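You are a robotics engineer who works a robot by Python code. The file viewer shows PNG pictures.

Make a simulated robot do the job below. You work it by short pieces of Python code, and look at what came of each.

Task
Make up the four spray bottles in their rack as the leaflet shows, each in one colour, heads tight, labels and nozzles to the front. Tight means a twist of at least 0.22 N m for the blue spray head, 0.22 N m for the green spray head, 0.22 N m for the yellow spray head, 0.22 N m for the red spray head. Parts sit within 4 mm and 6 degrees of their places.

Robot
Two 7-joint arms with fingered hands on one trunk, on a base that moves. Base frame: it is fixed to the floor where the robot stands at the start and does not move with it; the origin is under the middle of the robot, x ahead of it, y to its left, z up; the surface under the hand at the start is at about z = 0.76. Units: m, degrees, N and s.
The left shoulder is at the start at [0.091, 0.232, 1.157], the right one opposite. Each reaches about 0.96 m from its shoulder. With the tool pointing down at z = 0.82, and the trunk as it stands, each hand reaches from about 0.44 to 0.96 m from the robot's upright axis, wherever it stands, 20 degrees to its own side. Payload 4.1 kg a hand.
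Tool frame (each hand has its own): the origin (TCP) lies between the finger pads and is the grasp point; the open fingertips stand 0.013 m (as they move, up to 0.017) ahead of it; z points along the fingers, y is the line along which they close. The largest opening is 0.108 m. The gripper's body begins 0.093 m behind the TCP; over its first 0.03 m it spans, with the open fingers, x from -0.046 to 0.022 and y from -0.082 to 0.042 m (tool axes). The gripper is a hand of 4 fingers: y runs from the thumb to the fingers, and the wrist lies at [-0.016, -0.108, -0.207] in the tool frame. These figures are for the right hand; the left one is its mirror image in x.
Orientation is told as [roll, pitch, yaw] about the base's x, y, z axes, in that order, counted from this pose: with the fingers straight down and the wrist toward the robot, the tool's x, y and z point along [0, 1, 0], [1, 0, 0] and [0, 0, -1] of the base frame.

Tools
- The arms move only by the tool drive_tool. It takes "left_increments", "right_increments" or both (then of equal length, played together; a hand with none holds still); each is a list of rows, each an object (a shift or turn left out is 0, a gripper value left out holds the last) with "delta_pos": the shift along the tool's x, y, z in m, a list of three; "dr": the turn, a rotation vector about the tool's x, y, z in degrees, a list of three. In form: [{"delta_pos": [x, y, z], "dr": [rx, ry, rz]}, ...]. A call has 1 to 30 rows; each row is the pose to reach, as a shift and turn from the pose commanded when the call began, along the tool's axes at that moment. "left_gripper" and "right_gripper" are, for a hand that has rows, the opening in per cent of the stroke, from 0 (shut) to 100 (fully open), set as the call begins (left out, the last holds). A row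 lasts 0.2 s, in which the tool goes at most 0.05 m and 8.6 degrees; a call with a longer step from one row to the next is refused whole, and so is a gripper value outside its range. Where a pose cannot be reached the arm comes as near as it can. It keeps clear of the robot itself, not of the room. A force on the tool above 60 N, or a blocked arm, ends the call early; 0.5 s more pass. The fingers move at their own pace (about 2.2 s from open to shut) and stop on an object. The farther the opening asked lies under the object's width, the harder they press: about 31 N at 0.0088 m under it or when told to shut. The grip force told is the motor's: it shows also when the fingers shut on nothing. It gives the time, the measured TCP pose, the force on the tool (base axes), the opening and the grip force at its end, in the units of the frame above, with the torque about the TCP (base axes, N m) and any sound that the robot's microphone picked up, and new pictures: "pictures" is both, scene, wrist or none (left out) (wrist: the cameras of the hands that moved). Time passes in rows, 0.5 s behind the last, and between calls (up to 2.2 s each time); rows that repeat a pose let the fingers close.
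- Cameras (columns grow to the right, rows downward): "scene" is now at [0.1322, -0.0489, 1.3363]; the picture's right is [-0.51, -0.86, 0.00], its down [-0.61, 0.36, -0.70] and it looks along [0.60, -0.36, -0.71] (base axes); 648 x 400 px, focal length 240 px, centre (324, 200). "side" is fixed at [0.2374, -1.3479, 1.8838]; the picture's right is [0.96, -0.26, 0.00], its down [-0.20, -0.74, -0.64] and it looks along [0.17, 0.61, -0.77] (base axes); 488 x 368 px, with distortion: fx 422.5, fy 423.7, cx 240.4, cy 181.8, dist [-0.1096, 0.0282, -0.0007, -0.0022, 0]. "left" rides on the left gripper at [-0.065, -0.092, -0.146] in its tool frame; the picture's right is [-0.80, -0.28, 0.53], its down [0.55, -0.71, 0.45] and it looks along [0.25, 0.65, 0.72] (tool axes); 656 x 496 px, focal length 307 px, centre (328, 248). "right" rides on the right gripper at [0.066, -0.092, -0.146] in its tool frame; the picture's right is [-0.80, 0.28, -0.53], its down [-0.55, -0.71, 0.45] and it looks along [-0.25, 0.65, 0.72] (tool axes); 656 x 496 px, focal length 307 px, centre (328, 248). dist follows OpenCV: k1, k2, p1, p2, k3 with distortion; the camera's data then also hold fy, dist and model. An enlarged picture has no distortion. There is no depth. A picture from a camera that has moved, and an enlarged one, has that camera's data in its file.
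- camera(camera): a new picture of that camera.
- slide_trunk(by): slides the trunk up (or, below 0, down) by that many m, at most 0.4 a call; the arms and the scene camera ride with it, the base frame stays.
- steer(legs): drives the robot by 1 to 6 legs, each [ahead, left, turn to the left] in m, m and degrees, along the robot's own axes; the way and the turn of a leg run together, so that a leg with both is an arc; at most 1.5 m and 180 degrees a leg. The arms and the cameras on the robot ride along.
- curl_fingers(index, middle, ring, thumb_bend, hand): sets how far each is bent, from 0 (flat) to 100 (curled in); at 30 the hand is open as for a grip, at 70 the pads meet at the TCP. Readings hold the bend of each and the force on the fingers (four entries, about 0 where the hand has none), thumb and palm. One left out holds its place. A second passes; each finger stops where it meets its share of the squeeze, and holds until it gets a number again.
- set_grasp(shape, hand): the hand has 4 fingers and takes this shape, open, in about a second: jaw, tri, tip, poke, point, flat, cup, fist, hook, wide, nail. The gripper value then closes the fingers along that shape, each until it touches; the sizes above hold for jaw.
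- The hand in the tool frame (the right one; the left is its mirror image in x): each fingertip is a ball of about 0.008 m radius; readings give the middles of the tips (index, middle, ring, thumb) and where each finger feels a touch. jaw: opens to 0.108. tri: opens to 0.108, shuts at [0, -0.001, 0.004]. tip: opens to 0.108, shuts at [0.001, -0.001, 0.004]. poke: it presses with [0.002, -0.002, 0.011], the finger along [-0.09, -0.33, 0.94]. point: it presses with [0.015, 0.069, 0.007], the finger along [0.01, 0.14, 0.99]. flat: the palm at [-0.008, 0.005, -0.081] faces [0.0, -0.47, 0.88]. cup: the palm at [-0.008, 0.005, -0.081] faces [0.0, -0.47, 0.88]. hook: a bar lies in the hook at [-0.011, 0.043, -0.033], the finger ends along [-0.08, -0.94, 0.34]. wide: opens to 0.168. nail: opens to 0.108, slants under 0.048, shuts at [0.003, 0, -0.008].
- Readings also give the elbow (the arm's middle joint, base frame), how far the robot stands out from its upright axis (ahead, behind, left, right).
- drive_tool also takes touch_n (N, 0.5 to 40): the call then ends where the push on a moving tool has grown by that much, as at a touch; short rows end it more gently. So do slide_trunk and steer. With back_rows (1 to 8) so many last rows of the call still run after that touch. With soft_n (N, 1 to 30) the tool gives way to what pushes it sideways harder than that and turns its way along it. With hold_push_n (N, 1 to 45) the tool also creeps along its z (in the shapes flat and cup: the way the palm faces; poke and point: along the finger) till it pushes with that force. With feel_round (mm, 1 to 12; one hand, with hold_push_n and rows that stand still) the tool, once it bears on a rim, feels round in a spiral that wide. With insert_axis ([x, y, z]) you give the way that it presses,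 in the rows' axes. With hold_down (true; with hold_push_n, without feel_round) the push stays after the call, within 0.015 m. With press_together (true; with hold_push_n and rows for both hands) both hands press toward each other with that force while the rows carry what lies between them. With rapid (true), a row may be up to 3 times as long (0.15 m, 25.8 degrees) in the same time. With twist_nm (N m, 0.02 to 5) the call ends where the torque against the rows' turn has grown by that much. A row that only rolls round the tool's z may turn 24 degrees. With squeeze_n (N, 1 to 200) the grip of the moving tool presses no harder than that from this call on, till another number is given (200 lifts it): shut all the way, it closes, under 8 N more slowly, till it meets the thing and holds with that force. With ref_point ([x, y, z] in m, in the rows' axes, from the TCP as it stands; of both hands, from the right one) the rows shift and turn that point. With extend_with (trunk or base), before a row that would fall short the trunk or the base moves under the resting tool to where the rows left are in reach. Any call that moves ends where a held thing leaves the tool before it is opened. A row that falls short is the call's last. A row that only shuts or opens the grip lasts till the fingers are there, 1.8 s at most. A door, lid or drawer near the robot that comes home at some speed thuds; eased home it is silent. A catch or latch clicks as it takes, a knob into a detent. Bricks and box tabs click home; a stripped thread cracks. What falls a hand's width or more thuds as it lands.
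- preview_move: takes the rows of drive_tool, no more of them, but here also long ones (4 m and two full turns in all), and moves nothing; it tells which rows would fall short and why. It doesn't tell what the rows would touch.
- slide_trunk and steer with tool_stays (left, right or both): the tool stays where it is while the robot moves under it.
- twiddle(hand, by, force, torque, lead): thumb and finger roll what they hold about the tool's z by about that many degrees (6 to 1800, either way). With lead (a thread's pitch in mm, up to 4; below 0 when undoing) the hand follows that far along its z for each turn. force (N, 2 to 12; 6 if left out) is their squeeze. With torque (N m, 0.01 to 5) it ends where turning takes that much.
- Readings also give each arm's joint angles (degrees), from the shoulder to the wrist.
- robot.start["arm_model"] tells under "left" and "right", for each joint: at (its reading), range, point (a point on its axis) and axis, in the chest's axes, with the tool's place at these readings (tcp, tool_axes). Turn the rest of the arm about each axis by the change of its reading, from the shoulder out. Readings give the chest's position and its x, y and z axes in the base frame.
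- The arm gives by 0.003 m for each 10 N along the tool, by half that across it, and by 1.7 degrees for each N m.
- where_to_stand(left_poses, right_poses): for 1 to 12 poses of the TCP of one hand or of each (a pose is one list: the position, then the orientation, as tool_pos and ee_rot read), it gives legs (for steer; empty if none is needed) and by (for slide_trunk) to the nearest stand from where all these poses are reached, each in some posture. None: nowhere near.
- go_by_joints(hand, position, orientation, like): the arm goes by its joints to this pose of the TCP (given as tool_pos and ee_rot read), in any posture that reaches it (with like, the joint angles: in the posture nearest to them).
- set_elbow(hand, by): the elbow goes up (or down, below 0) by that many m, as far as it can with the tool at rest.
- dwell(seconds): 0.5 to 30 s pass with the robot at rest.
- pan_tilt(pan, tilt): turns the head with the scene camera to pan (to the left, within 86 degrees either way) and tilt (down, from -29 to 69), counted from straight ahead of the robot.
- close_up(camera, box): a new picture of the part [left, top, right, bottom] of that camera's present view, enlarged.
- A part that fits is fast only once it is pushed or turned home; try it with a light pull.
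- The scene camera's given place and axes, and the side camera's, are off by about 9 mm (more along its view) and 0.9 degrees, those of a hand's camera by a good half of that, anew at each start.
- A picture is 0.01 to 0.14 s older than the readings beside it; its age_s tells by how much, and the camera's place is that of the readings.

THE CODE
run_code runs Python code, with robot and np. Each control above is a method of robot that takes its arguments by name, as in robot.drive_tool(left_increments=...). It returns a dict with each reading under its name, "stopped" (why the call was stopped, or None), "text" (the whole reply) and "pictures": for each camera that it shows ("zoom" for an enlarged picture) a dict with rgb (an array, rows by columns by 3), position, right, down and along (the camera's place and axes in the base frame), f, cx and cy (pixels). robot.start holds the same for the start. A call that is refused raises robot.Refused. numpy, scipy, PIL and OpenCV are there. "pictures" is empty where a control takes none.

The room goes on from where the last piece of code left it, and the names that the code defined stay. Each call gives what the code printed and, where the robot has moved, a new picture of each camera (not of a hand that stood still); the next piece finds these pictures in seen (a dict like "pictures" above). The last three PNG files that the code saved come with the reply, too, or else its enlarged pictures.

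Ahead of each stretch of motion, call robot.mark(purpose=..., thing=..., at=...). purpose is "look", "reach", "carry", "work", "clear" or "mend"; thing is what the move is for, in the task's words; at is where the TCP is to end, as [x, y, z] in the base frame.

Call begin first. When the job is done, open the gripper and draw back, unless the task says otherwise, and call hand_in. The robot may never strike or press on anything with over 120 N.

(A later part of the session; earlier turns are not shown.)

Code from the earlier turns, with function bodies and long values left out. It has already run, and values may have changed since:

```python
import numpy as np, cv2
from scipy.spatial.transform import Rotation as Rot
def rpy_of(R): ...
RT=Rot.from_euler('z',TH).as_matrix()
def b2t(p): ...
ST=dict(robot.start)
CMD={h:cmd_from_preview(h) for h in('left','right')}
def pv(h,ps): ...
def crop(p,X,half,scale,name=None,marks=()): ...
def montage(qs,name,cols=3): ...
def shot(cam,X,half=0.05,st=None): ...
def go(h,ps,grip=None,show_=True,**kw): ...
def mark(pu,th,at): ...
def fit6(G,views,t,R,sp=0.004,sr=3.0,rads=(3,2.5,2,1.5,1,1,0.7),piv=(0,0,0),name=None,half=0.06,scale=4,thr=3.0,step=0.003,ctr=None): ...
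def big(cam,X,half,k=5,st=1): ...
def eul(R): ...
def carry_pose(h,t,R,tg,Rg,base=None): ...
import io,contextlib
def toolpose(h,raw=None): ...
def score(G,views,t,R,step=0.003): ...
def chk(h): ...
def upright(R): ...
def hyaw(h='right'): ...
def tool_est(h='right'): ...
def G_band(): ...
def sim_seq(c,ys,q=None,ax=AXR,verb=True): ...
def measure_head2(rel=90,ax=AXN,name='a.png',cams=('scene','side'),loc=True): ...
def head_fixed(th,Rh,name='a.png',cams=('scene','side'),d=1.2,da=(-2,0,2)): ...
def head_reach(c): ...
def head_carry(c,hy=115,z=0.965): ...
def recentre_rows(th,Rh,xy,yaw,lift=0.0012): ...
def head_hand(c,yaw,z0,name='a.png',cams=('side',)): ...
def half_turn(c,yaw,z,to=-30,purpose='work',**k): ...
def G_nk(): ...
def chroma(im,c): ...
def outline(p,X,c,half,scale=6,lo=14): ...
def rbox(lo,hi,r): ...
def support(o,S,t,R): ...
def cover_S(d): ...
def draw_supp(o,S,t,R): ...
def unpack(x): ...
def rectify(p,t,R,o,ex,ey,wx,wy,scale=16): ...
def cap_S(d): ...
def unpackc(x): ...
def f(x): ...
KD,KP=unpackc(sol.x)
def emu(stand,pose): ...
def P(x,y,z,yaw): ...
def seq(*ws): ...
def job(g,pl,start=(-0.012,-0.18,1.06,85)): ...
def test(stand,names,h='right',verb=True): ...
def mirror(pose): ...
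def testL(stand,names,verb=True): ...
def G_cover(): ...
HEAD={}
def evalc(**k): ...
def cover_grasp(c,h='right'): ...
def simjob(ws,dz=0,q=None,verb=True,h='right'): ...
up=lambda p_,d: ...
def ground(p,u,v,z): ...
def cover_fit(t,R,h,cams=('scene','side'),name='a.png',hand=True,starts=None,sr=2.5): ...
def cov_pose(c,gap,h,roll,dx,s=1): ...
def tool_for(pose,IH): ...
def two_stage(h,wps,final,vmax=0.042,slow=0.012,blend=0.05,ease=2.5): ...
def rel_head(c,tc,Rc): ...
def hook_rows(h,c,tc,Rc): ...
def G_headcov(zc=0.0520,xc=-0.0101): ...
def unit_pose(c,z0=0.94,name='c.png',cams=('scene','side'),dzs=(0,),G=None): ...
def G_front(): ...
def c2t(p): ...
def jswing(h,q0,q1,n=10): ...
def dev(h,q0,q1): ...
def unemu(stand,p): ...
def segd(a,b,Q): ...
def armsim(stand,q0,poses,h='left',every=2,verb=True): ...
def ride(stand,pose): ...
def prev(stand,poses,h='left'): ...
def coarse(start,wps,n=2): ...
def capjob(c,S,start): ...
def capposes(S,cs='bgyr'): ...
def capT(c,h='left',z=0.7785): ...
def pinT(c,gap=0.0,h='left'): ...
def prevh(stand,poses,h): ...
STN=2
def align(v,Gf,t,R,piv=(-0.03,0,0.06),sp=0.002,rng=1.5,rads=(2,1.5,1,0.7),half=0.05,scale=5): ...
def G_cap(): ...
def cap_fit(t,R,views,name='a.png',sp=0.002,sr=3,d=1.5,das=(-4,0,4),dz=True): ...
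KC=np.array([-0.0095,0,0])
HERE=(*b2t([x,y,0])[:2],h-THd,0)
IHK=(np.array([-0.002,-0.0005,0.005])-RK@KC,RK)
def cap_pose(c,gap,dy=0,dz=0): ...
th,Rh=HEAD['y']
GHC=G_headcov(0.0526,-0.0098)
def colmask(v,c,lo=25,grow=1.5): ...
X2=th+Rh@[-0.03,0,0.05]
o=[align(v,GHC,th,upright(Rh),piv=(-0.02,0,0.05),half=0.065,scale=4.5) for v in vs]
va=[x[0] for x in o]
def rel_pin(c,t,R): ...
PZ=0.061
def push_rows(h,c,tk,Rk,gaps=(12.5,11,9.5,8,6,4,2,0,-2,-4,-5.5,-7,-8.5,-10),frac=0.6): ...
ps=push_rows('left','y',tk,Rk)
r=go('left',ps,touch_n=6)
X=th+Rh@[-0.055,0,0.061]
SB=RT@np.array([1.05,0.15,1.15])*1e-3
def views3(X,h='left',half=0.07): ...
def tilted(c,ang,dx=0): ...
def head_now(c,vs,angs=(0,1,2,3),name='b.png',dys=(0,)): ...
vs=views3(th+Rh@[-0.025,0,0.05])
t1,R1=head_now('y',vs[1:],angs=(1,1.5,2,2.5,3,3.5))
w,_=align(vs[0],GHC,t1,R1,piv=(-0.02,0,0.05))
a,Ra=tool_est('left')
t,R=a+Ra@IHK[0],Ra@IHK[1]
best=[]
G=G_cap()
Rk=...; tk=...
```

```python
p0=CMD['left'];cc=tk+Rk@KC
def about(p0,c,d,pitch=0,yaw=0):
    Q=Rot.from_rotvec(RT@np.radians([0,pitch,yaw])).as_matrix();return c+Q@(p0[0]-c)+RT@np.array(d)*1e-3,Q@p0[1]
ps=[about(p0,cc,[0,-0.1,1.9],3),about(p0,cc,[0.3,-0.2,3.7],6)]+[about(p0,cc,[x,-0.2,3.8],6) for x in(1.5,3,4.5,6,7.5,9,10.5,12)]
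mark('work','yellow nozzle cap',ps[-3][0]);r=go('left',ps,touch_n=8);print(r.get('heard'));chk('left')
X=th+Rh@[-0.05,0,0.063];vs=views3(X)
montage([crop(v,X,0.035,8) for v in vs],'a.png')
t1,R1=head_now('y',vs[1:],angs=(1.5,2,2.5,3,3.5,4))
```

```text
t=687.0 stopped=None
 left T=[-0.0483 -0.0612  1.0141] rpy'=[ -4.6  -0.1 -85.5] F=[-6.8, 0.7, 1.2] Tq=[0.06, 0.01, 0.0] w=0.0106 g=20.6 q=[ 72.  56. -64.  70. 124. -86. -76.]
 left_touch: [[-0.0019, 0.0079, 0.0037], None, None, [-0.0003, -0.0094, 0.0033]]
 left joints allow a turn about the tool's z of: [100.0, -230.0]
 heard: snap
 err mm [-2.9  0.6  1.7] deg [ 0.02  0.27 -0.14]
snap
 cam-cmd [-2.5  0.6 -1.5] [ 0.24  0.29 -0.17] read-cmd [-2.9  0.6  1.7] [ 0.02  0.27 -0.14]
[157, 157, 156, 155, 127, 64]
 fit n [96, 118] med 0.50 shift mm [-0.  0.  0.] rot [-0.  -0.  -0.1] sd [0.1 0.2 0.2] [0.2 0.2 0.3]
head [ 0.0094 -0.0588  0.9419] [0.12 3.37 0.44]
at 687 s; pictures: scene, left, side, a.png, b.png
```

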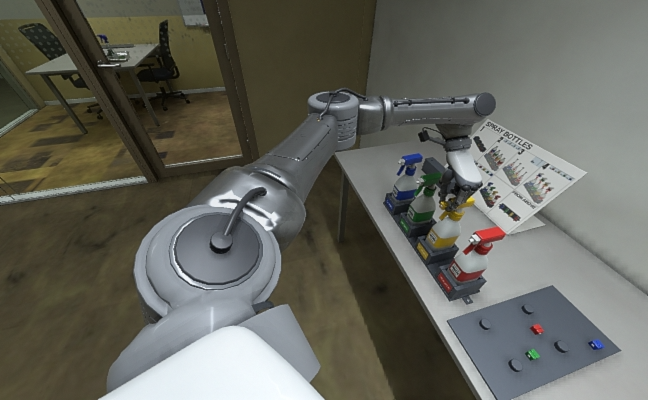

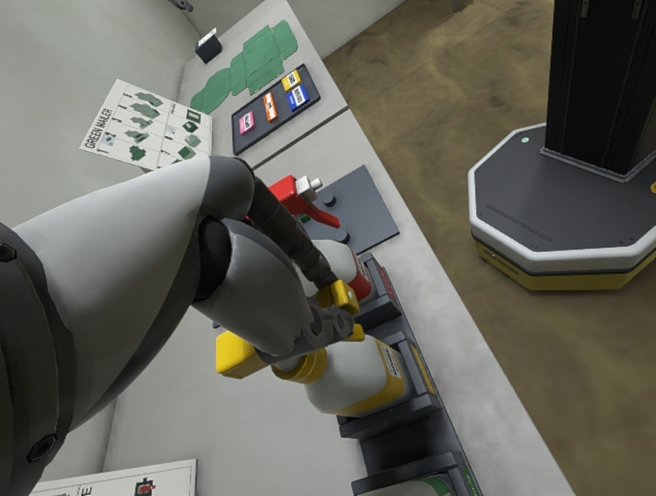

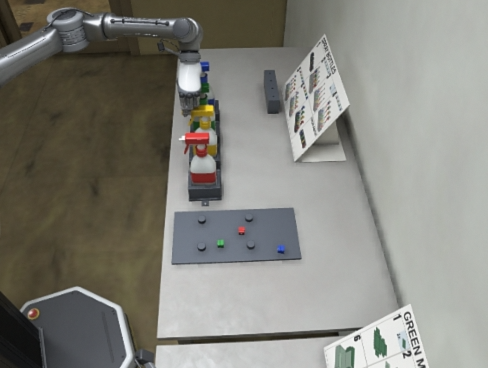

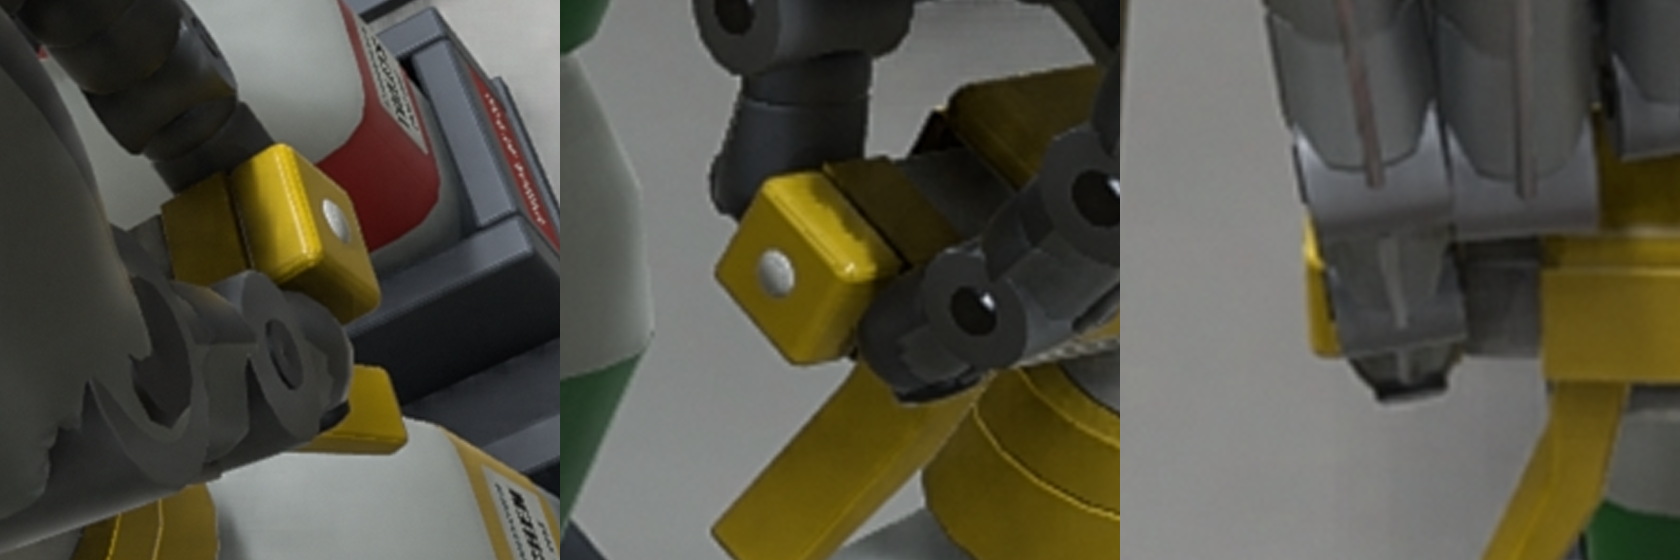

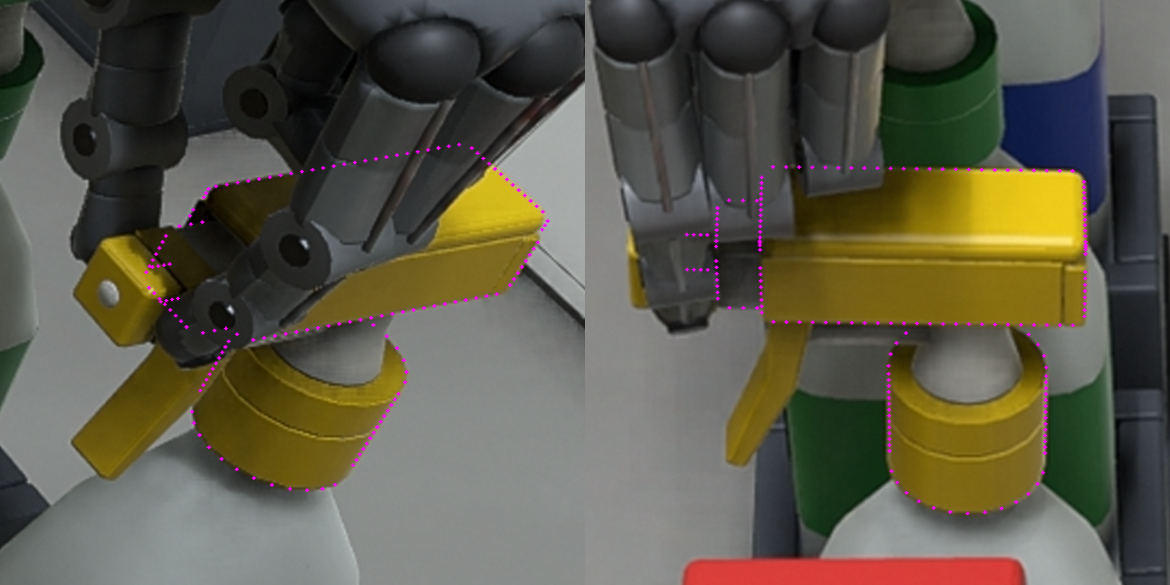

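```python
p0=CMD['left'];cc=p0[0]+p0[1]@[-0.002,-0.0005,0.005]
way=[(-2.5,0,0),(-6,-1,-0.6),(-10,-2.5,-1.6),(-14,-4.1,-2.6),(-17,-5.2,-3.4),(-21,-5.9,-4.4),(-24.5,-6.5,-5.3),(-27,-6.8,-5.8),(-28.3,-6.9,-5.9)]
ps=[about(p0,cc,[x,0,z],pt) for x,z,pt in way];pUp=ps[4]
mark('work','yellow nozzle cap',ps[-1][0]);r=go('left',ps);print(r.get('heard'))
X=th+Rh@[-0.06,0,0.06];vs=views3(X)
montage([crop(v,X,0.035,8) for v in vs],'a.png')
t1,R1=head_now('y',vs[1:],angs=(-3,-2.5,-2,-1,0))
```

```text
t=689.3 stopped=None
 left T=[-0.0732 -0.0606  1.0056] rpy'=[  1.3  -0.4 -85.6] F=[0.2, -0.1, 0.5] Tq=[-0.03, 0.02, -0.01] w=0.0107 g=20.2 q=[ 67.  63. -62.  83. 123. -77. -76.]
 left_touch: [[-0.0011, 0.0076, 0.0043], None, None, [-0.0008, -0.0102, 0.0029]]
 left joints allow a turn about the tool's z of: [120.0, -210.0]
 err mm [ 1.   1.2 -0.1] deg [ 0.19  0.27 -0.21]
None
[163, 159, 89, 86, 76]
 fit n [95, 112] med 0.49 shift mm [-0. -0.  0.] rot [ 0.  -0.  -0.1] sd [0.1 0.1 0.2] [0.2 0.2 0.3]
head [-0.0076 -0.0581  0.942 ] [-0.03 -2.63  0.67]
at 689 s; pictures: scene, left, side, a.png, b.png
```

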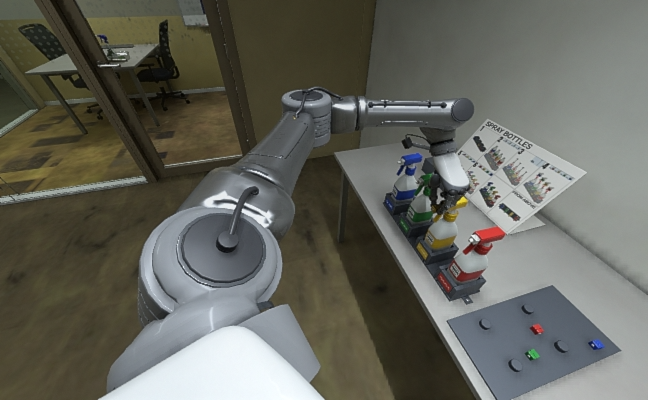

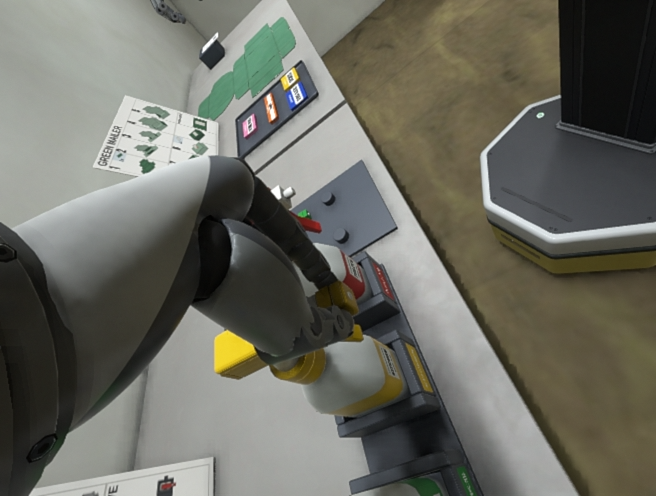

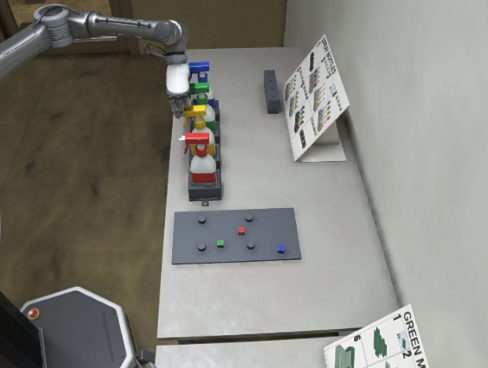

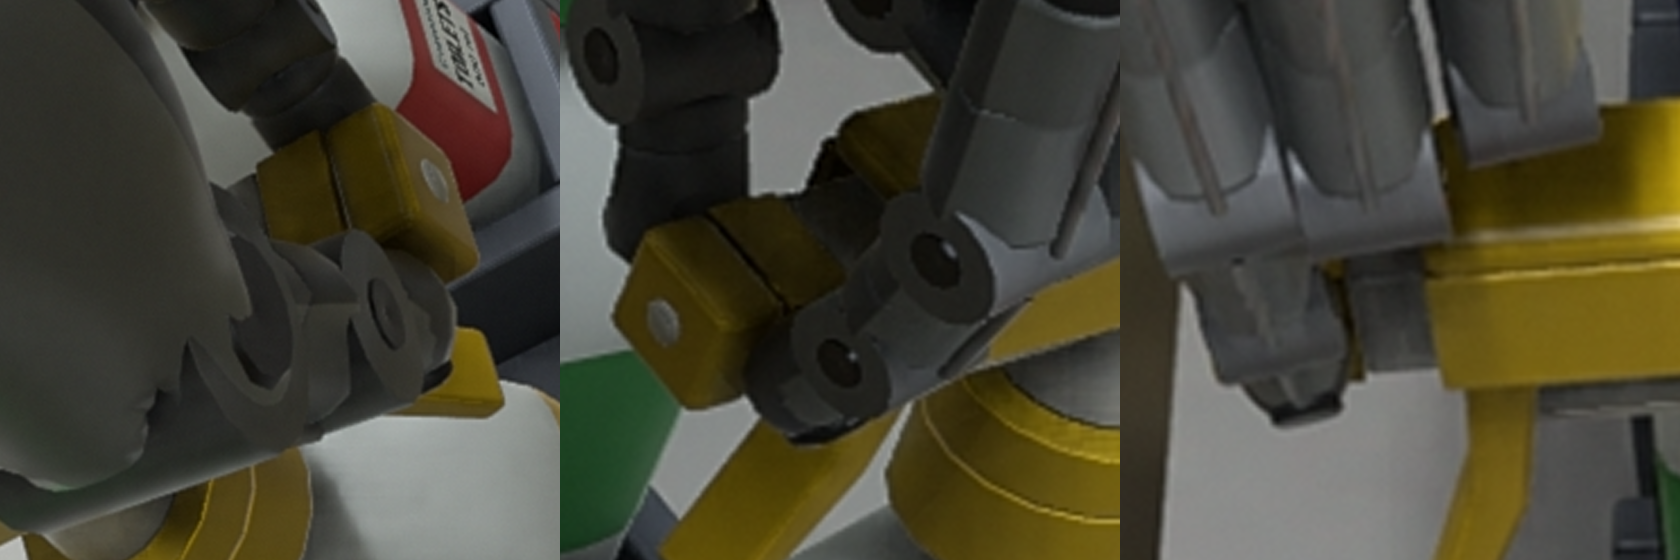

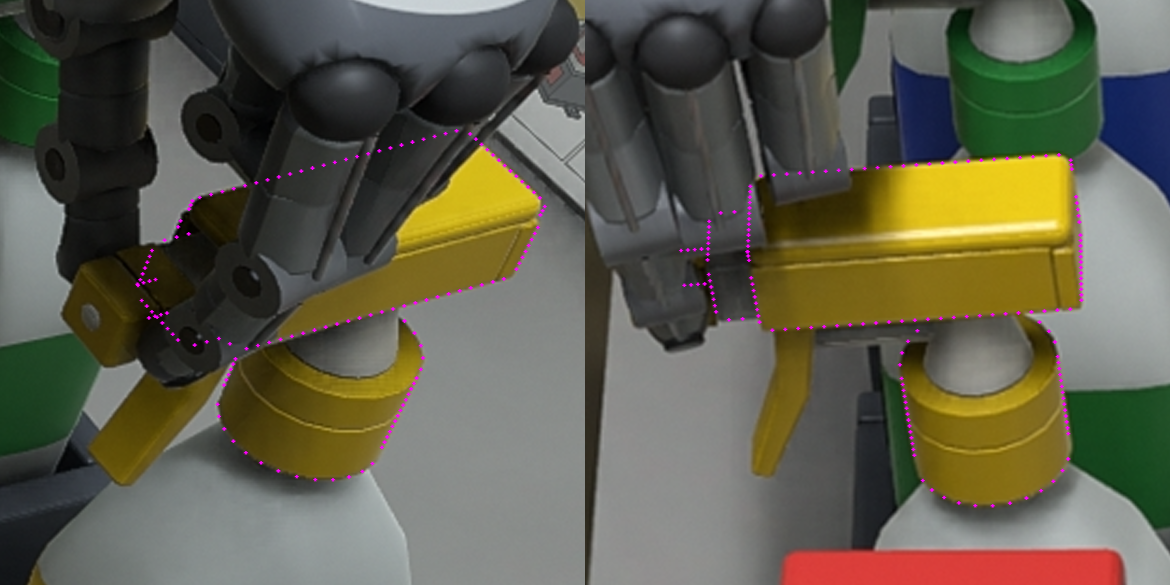

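```python
p0=CMD['left'];cc=p0[0]+p0[1]@[-0.002,-0.0005,0.005]
way=[(-2.2,0,0,0),(0,0,0,0),(4,-0.3,0.3,1),(8,-0.7,0.5,2.1),(10.2,-0.9,0.6,2.6),(10.6,-0.9,0.6,2.6)]
ps=[about(p0,cc,[x,y,z],pt) for x,y,z,pt in way]
mark('work','yellow nozzle cap',ps[-1][0]);r=go('left',ps);print(r.get('heard'))
t1,R1=head_now('y',views3(X)[1:],angs=(-1,0,1),name=None)
mark('clear','yellow nozzle cap',ps[-1][0]);r=go('left',[ps[-1]],grip=36)
vs=views3(X);montage([crop(v,X,0.035,8) for v in vs],'a.png')
t1,R1=head_now('y',vs[1:],angs=(-1,0,1))
```

```text
t=691.1 stopped=None
 left T=[-0.0629 -0.0625  1.0067] rpy'=[ -1.   -0.4 -85.7] F=[-0.1, 0.2, 2.5] Tq=[0.0, 0.0, 0.02] w=0.0107 g=20.1 q=[ 69.  60. -63.  78. 124. -80. -76.]
 left_touch: [[-0.0013, 0.0086, 0.0041], None, None, [-0.0003, -0.01, 0.0036]]
 left joints allow a turn about the tool's z of: [110.0, -220.0]
 err mm [0.4 0.2 0.5] deg [ 0.01 -0.04 -0.33]
None
[116, 110, 100]
 fit n [81, 117] med 0.74 shift mm [-0.  -0.1  0.1] rot [0.  0.1 0.2] sd [0.1 0.2 0.2] [0.3 0.2 0.3]
head [-0.0008 -0.0596  0.9404] [ 0.09 -0.55  0.48]
t=692.8 stopped=None
 left T=[-0.064  -0.0613  1.0051] rpy'=[ -1.   -0.4 -85.6] F=[0.3, 0.5, -0.6] Tq=[0.03, -0.03, 0.0] w=0.0417 g=0.1 q=[ 69.  60. -63.  78. 124. -80. -76.]
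 left_mean force: [0.06, 0.07, 0.93]
 right_mean force: [-0.05, 0.09, 0.11]
 left joints allow a turn about the tool's z of: [110.0, -220.0]
 err mm [-0.7  1.4 -1.1] deg [ 0.01 -0.04 -0.23]
[143, 141, 89]
 fit n [70, 113] med 0.43 shift mm [-0. -0.  0.] rot [0.1 0.  0.1] sd [0.1 0.2 0.2] [0.2 0.2 0.3]
head [ 0.0007 -0.059   0.9403] [0.53 0.04 0.57]
at 693 s; pictures: scene, left, side, a.png, b.png
```

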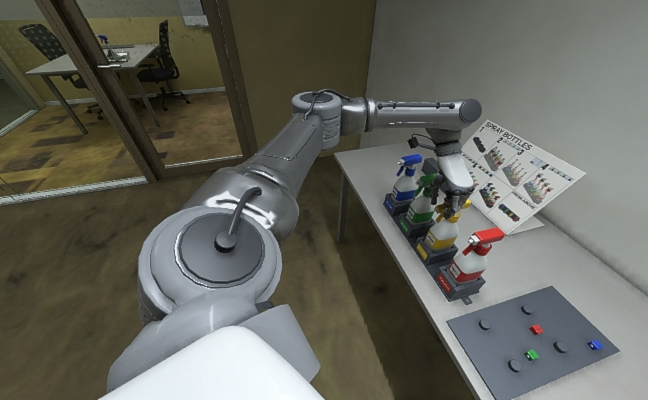

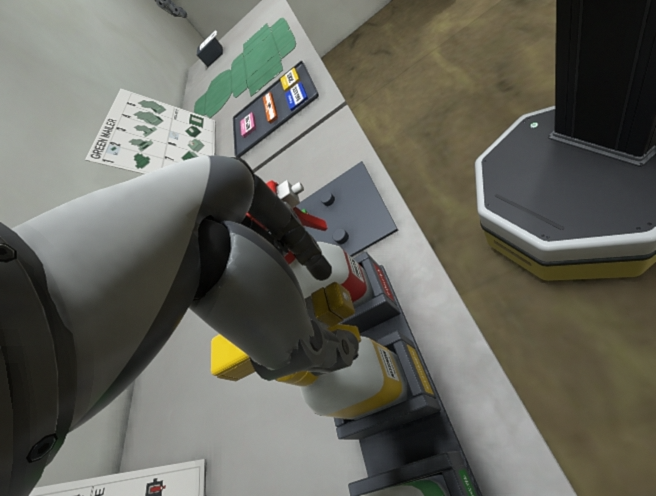

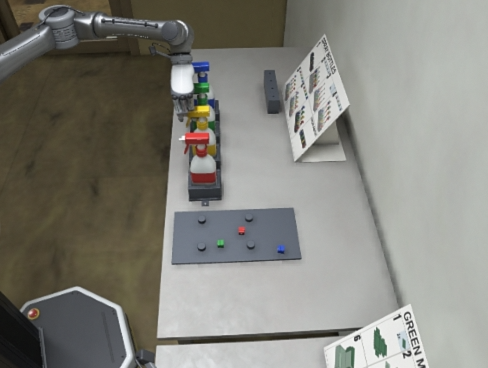

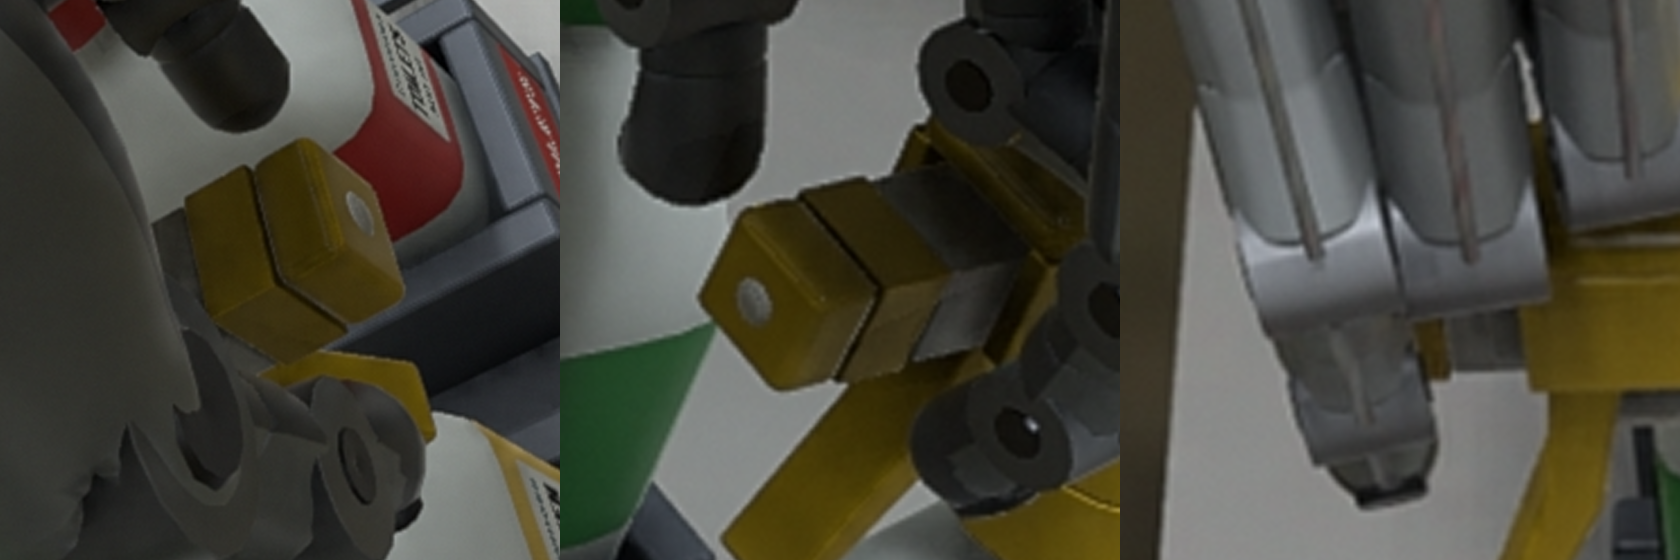

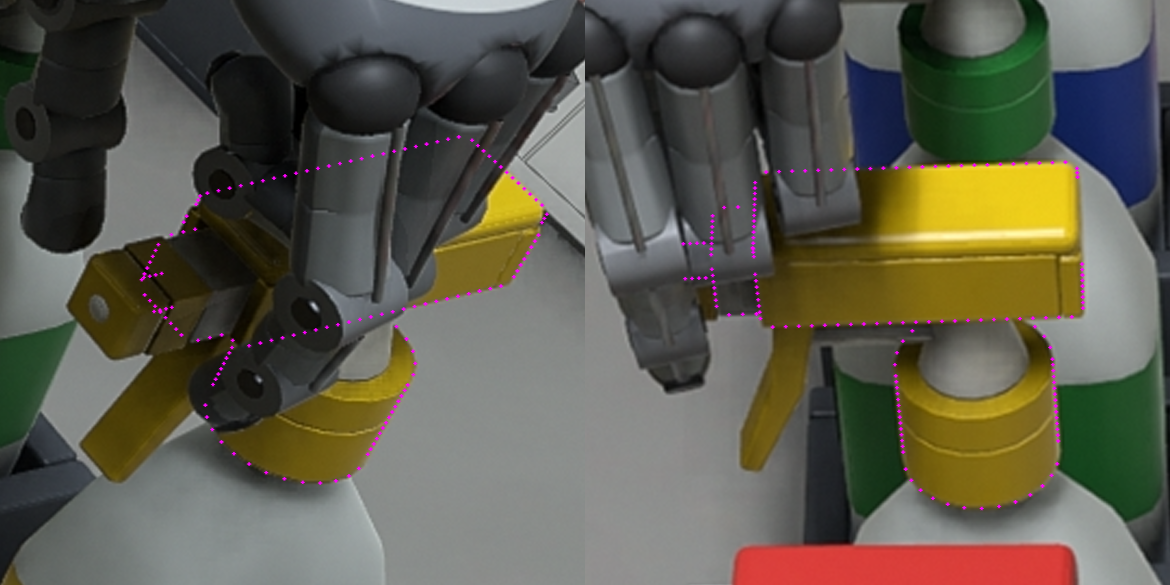

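```python
HEAD['y']=(t1*[1,1,0]+[0,0,0.94],upright(R1))
p0=CMD['left'];g=capT('r',z=0.7818);g=(g[0]+g[1]@[0.002,0.001,0],g[1]);print(b2t(g[0]))
ps=two_stage('left',[(p0[0]+RT@[-0.012,0,0.07],p0[1]),P(0.04,-0.24,1.08,-45),P(0.112,-0.358,0.98,-8),up(g,0.08)],g,vmax=0.044,slow=0.012,blend=[0.035,0.08,0.08,0.03,0.03]);pv('left',ps)
qL=np.radians(ST['left_joint angles']);armsim(HERE,qL,ps);
```

```text
[ 0.1153 -0.3587  0.7818]
23 rows: every row is in reach
[-0.066 -0.063  1.024] -85 [ 70.  61. -63.  78. 124. -81. -75.] e0.000 el [-0.4   0.04  1.27] d 0.221
[-0.054 -0.096  1.077] -78 [ 74.  63. -63.  85. 124. -76. -61.] e0.000 el [-0.4   0.04  1.29] d 0.278
[-0.009 -0.165  1.078] -62 [ 78.  59. -68.  92. 115. -61. -37.] e0.000 el [-0.38  0.03  1.3 ] d 0.275
[ 0.033 -0.229  1.071] -46 [ 82.  54. -76.  97.  98. -49.  -8.] e0.000 el [-0.34  0.    1.31] d 0.270
[ 0.067 -0.285  1.041] -31 [ 83.  46. -83.  97.  76. -44.  26.] e0.000 el [-0.3  -0.03  1.29] d 0.241
[ 0.098 -0.334  0.993] -15 [ 80.  36. -84.  92.  56. -50.  53.] e0.000 el [-0.27 -0.08  1.25] d 0.212
[ 0.114 -0.358  0.914] -6 [ 74.  27. -86.  83.  45. -51.  65.] e0.000 el [-0.25 -0.12  1.19] d 0.164
[ 0.115 -0.359  0.852] -5 [ 69.  23. -88.  76.  39. -47.  67.] e0.000 el [-0.26 -0.14  1.15] d 0.127
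[ 0.115 -0.359  0.821] -4 [ 67.  20. -89.  72.  38. -45.  67.] e0.000 el [-0.26 -0.15  1.13] d 0.113
[ 0.115 -0.359  0.799] -4 [ 65.  19. -90.  68.  36. -43.  66.] e0.000 el [-0.26 -0.16  1.12] d 0.106
[ 0.115 -0.359  0.787] -4 [ 65.  18. -90.  66.  36. -41.  66.] e0.000 el [-0.26 -0.16  1.11] d 0.104
[ 0.115 -0.359  0.782] -4 [ 64.  17. -90.  65.  36. -41.  66.] e0.000 el [-0.26 -0.17  1.11] d 0.103
at 693 s; pictures: scene, side
```

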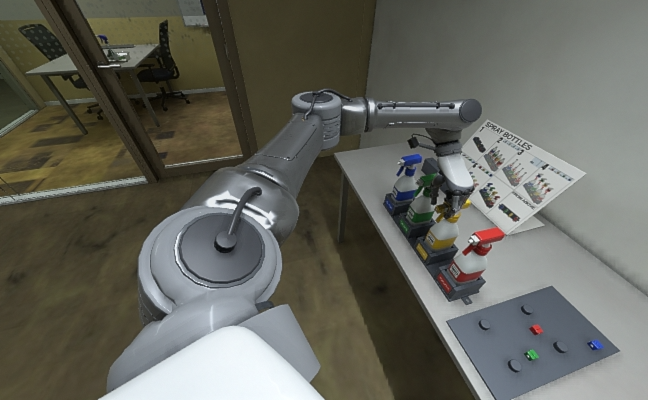

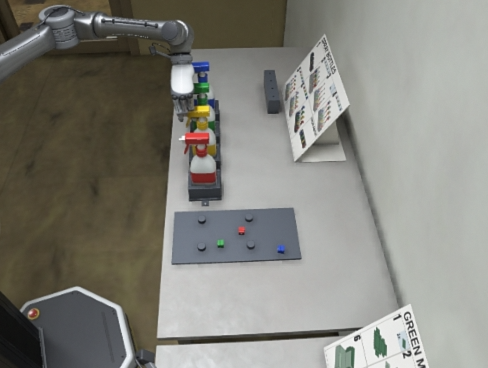

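```python
mark('reach','red nozzle cap',g[0]);r=go('left',ps);chk('left');print(r['left_fingertips'])
t,R=KP['r'];v=shot('left',t+R@KC,0.035,STN)
tk,Rk=cap_fit(t+[0,0,0.001],R,[v],sp=(0.003,0.003,0.0003),sr=(0.2,0.2,3),dz=False)
a,Ra=toolpose('left');print('cap centre in tool',(Ra.T@(tk+Rk@KC-a)*1e3).round(1))
```

```text
t=697.9 stopped=None
 left T=[ 0.1145 -0.3586  0.7807] rpy'=[-0.1  0.2 -4.2] F=[1.2, -0.2, 0.0] Tq=[0.01, 0.01, 0.02] w=0.0412 g=0.1 q=[ 64.  19. -90.  68.  35. -42.  67.]
 left joints allow a turn about the tool's z of: [20.0, -70.0]
 err mm [-0.8  0.  -1.1] deg [-0.08  0.21  0.19]
 cam-cmd [-1.6 -0.2 -1.4] [-0.01  0.36 -0.11] read-cmd [-0.8  0.  -1.1] [-0.08  0.21  0.19]
[[0.0003, 0.0274, 0.0038], [0.0089, -0.0045, -0.0511], [0.0271, -0.008, -0.0594], [0.0023, -0.0271, 0.0019]]
 scores [32, 32, 32, 32, 32, 32, 32, 32, 32, 32, 32, 32, 32, 32, 32]
 fit n [71] med 0.16 shift mm [-0. -0.  0.] rot [ 0. -0.  0.] sd [0.2 0.1 0.3] [0.2 0.2 0.9]
cap centre [ 0.1139 -0.3606  0.7752] [-0.01 -0.   85.89]
cap centre in tool [-1.7  0.3  5.2]
at 698 s; pictures: scene, left, side, a.png
```

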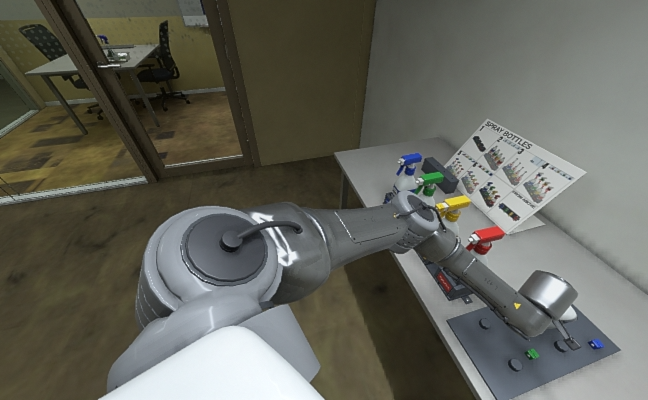

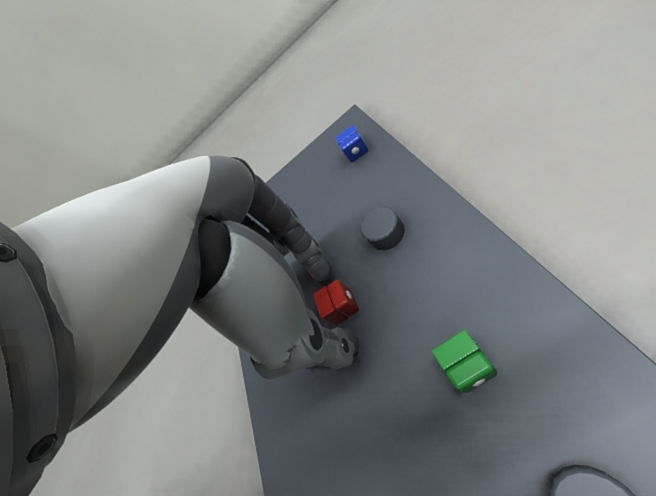

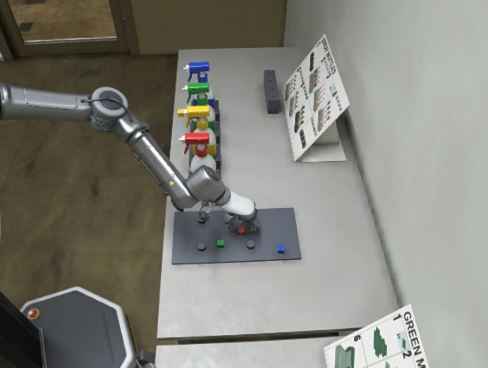

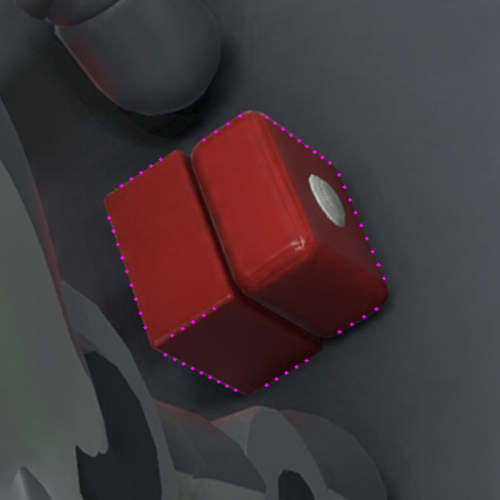

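```python
g2=CMD['left'];mark('reach','red nozzle cap',g2[0]);r=go('left',[g2],grip=0,squeeze_n=20);print(r['left_fingertips'])
v=shot('left',tk+Rk@KC,0.035,STN)
tk,Rk=cap_fit(tk,Rk,[v],sp=(0.003,0.003,0.0005),sr=(2,2,4),dz=False,das=(-8,-4,0,4,8))
a,Ra=toolpose('left');cin=Ra.T@(tk+Rk@KC-a);rv=np.degrees(Rot.from_matrix(Ra.T@Rk@np.diag([1,-1,-1])).as_rotvec());print('cap centre in tool',(cin*1e3).round(1),rv)
RK=Rot.from_euler('z',rv[2],degrees=True).as_matrix()@np.diag([1.,-1,-1]);IHK=(cin+[-0.0004,-0.0018,0.0005]-RK@KC,RK)
hov=tool_for(cap_pose('r',0.015),IHK);print(b2t(hov[0]),rpy_of(RT.T@hov[1]))
pre=tool_for(cap_pose('r',0.04,dy=-0.008,dz=0.004),IHK)
ps=two_stage('left',[up(g2,0.06),P(0.07,-0.36,0.96,-20),P(-0.09,-0.30,1.03,-60),pre],hov,vmax=0.046,slow=0.012,blend=[0.03,0.08,0.07,0.02,0.02])
qL=np.radians(ST['left_joint angles']);armsim(HERE,qL,ps);pv('left',ps[:30])
```

```text
t=700.2 stopped=None
 left T=[ 0.1146 -0.3587  0.7808] rpy'=[-0.1  0.2 -4.2] F=[0.1, -0.5, -0.3] Tq=[0.01, 0.04, 0.02] w=0.0141 g=20.2 q=[ 64.  19. -90.  68.  35. -42.  67.]
 left_mean force: [0.04, 0.26, 0.15]
 left_touch: [[-0.0013, 0.0093, 0.003], None, None, [0.0004, -0.0089, 0.0033]]
 right_mean force: [0.04, -0.06, -0.11]
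 left joints allow a turn about the tool's z of: [20.0, -70.0]
 err mm [-0.7 -0.  -1. ] deg [-0.08  0.21  0.19]
[[-0.0004, 0.0146, 0.0033], [0.0096, -0.0036, -0.0576], [0.0278, -0.0064, -0.0664], [-0.0002, -0.0139, 0.003]]
 scores [23, 23, 23, 23, 23, 22, 22, 22, 22, 22, 22, 21, 21, 21, 15, 13, 11, 11, 11, 11, 11, 11, 9, 9, 9]
 fit n [54] med 0.10 shift mm [-0.1 -0.   0.1] rot [-0.   0.7  0.1] sd [0.3 0.2 0.5] [1.1 1.7 1.2]
cap centre [ 0.1153 -0.3617  0.7755] [ 1.69  0.46 84.38]
cap centre in tool [-2.6  1.7  5. ] [ 1.3576 -0.4021  1.1012]
[-0.0767 -0.1784  1.0065] [  0.       0.     -90.2146]
[ 0.115 -0.359  0.8  ] -4 [ 66.  20. -90.  70.  37. -43.  67.] e0.000 el [-0.26 -0.16  1.12] d 0.105
[ 0.1   -0.359  0.881] -10 [ 72.  28. -88.  84.  42. -47.  64.] e0.000 el [-0.26 -0.11  1.17] d 0.141
[ 0.054 -0.352  0.957] -23 [ 78.  39. -88. 100.  52. -45.  52.] e0.000 el [-0.28 -0.06  1.24] d 0.188
[-0.008 -0.331  0.994] -39 [ 82.  49. -90. 112.  65. -38.  34.] e0.000 el [-0.32 -0.02  1.29] d 0.209
[-0.065 -0.303  1.017] -55 [ 87.  58. -92. 119.  86. -34.   5.] e0.000 el [-0.36  0.01  1.33] d 0.231
[-0.093 -0.259  1.022] -71 [ 84.  63. -85. 116. 111. -42. -31.] e0.000 el [-0.39  0.03  1.33] d 0.236
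[-0.099 -0.215  1.016] -82 [ 80.  64. -80. 108. 122. -54. -53.] e0.000 el [-0.4   0.04  1.31] d 0.228
[-0.094 -0.184  1.009] -90 [ 78.  63. -77. 100. 126. -63. -66.] e0.000 el [-0.39  0.03  1.3 ] d 0.212
[-0.082 -0.18   1.007] -90 [ 78.  61. -77.  97. 127. -64. -68.] e0.000 el [-0.38  0.03  1.3 ] d 0.208
[-0.077 -0.178  1.006] -90 [ 78.  60. -77.  95. 127. -65. -68.] e0.000 el [-0.38  0.03  1.29] d 0.206
19 rows: every row is in reach
at 700 s; pictures: scene, left, side, a.png
```

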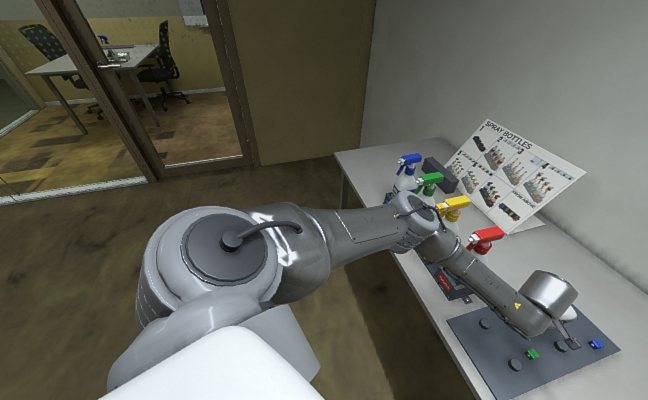

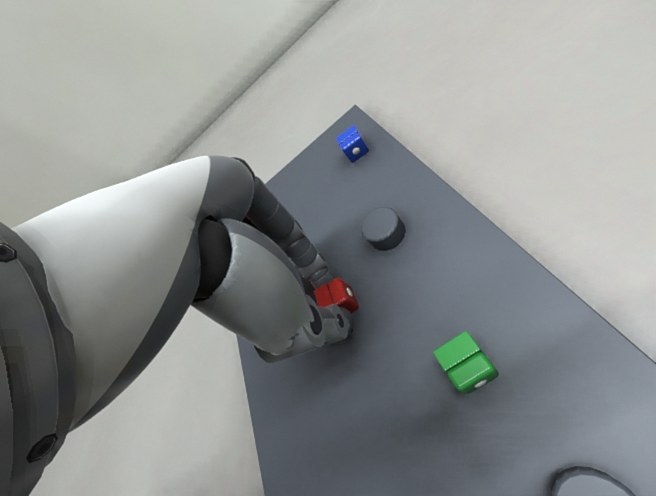

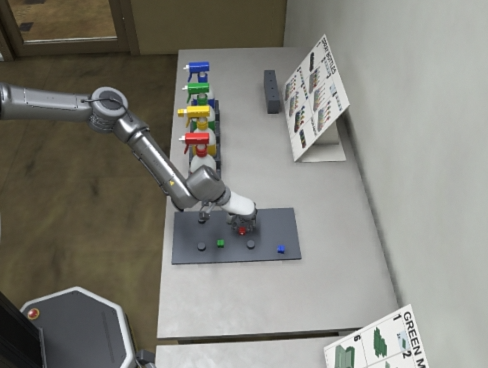

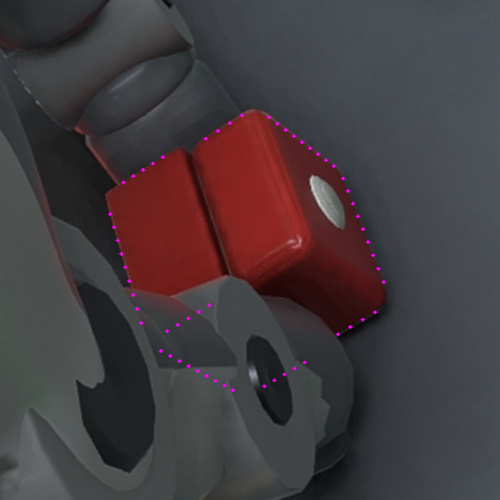

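```python
mark('carry','red nozzle cap',hov[0]);r=go('left',ps);chk('left');print(r['left_fingertips'])
def cap_vs_pin(c,h,IHK,refs=()):
    th,Rh=HEAD[c];X2=th+Rh@[-0.03,0,0.05]
    vs=[shot(h,X2,0.07,STN),big('scene',X2,0.07,6,STN),big('side',X2,0.07,6,STN)]
    o=[align(v,GHC,th,upright(Rh),piv=(-0.02,0,0.05),half=0.065,scale=4.5) for v in vs];montage([x[1] for x in o],'b.png');va=[x[0] for x in o]
    for k in refs:
        t_,R_=HEAD[k];align(big('scene',t_+R_@[-0.02,0,0.05],0.06,6,STN),GHC,t_,upright(R_),piv=(-0.02,0,0.05))
    a,Ra=tool_est(h);t,R=a+Ra@IHK[0],Ra@IHK[1];rel_pin(c,t,R)
    tk,Rk=cap_fit(t,R,va[:2],sr=2);rel_pin(c,tk,Rk);return tk,Rk,va
tk,Rk,va=cap_vs_pin('r','left',IHK,'g')
```

```text
t=704.3 stopped=None
 left T=[-0.0776 -0.1782  1.0071] rpy'=[ -0.1  -0.1 -90.2] F=[0.3, 0.3, 1.4] Tq=[0.0, -0.01, 0.0] w=0.0135 g=19.9 q=[ 78.  61. -78.  96. 127. -64. -69.]
 left_touch: [[-0.0013, 0.01, 0.0048], None, None, [-0.0011, -0.0082, 0.0035]]
 left joints allow a turn about the tool's z of: [130.0, -40.0]
 err mm [-0.8  0.2  0.6] deg [-0.1   0.1   0.01]
 cam-cmd [-0.8  1.3 -0.9] [ 0.08  0.14 -0.15] read-cmd [-0.8  0.2  0.6] [-0.1   0.1   0.01]
[[-0.0019, 0.014, 0.0042], [0.0101, -0.002, -0.0643], [0.0276, -0.0051, -0.0708], [-0.0003, -0.0147, 0.0023]]
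 align left [-0.3 -1.1  0.5] [55, 55, 54, 54, 54]
 align scene [0.9 0.5 1.2] [58, 58, 57, 56, 28]
 align side [-0.1  0.   0.1] [90, 89, 89, 89, 89]
 align scene [1.1 0.1 1.2] [84, 84, 84, 83, 83]
 socket rel. pin root mm [-15.7   0.7  -0.3] rot [ 0.   0.1 -0.1]
 scores [52, 51, 51, 51, 51, 51, 51, 50, 50, 50, 49, 49, 49, 49, 49, 49, 49, 48, 48, 48, 47]
 fit n [58, 85] med 0.52 shift mm [-0.  0. -0.] rot [0.4 0.4 0.3] sd [0.1 0.1 0.1] [0.9 0.9 0.9]
cap centre [-0.0804 -0.1779  1.0002] [ 0.99  2.08 -4.19]
 socket rel. pin root mm [-15.7  -0.2  -1.2] rot [ 1.   2.1 -2.9]
at 704 s; pictures: scene, left, side, b.png, a.png
```

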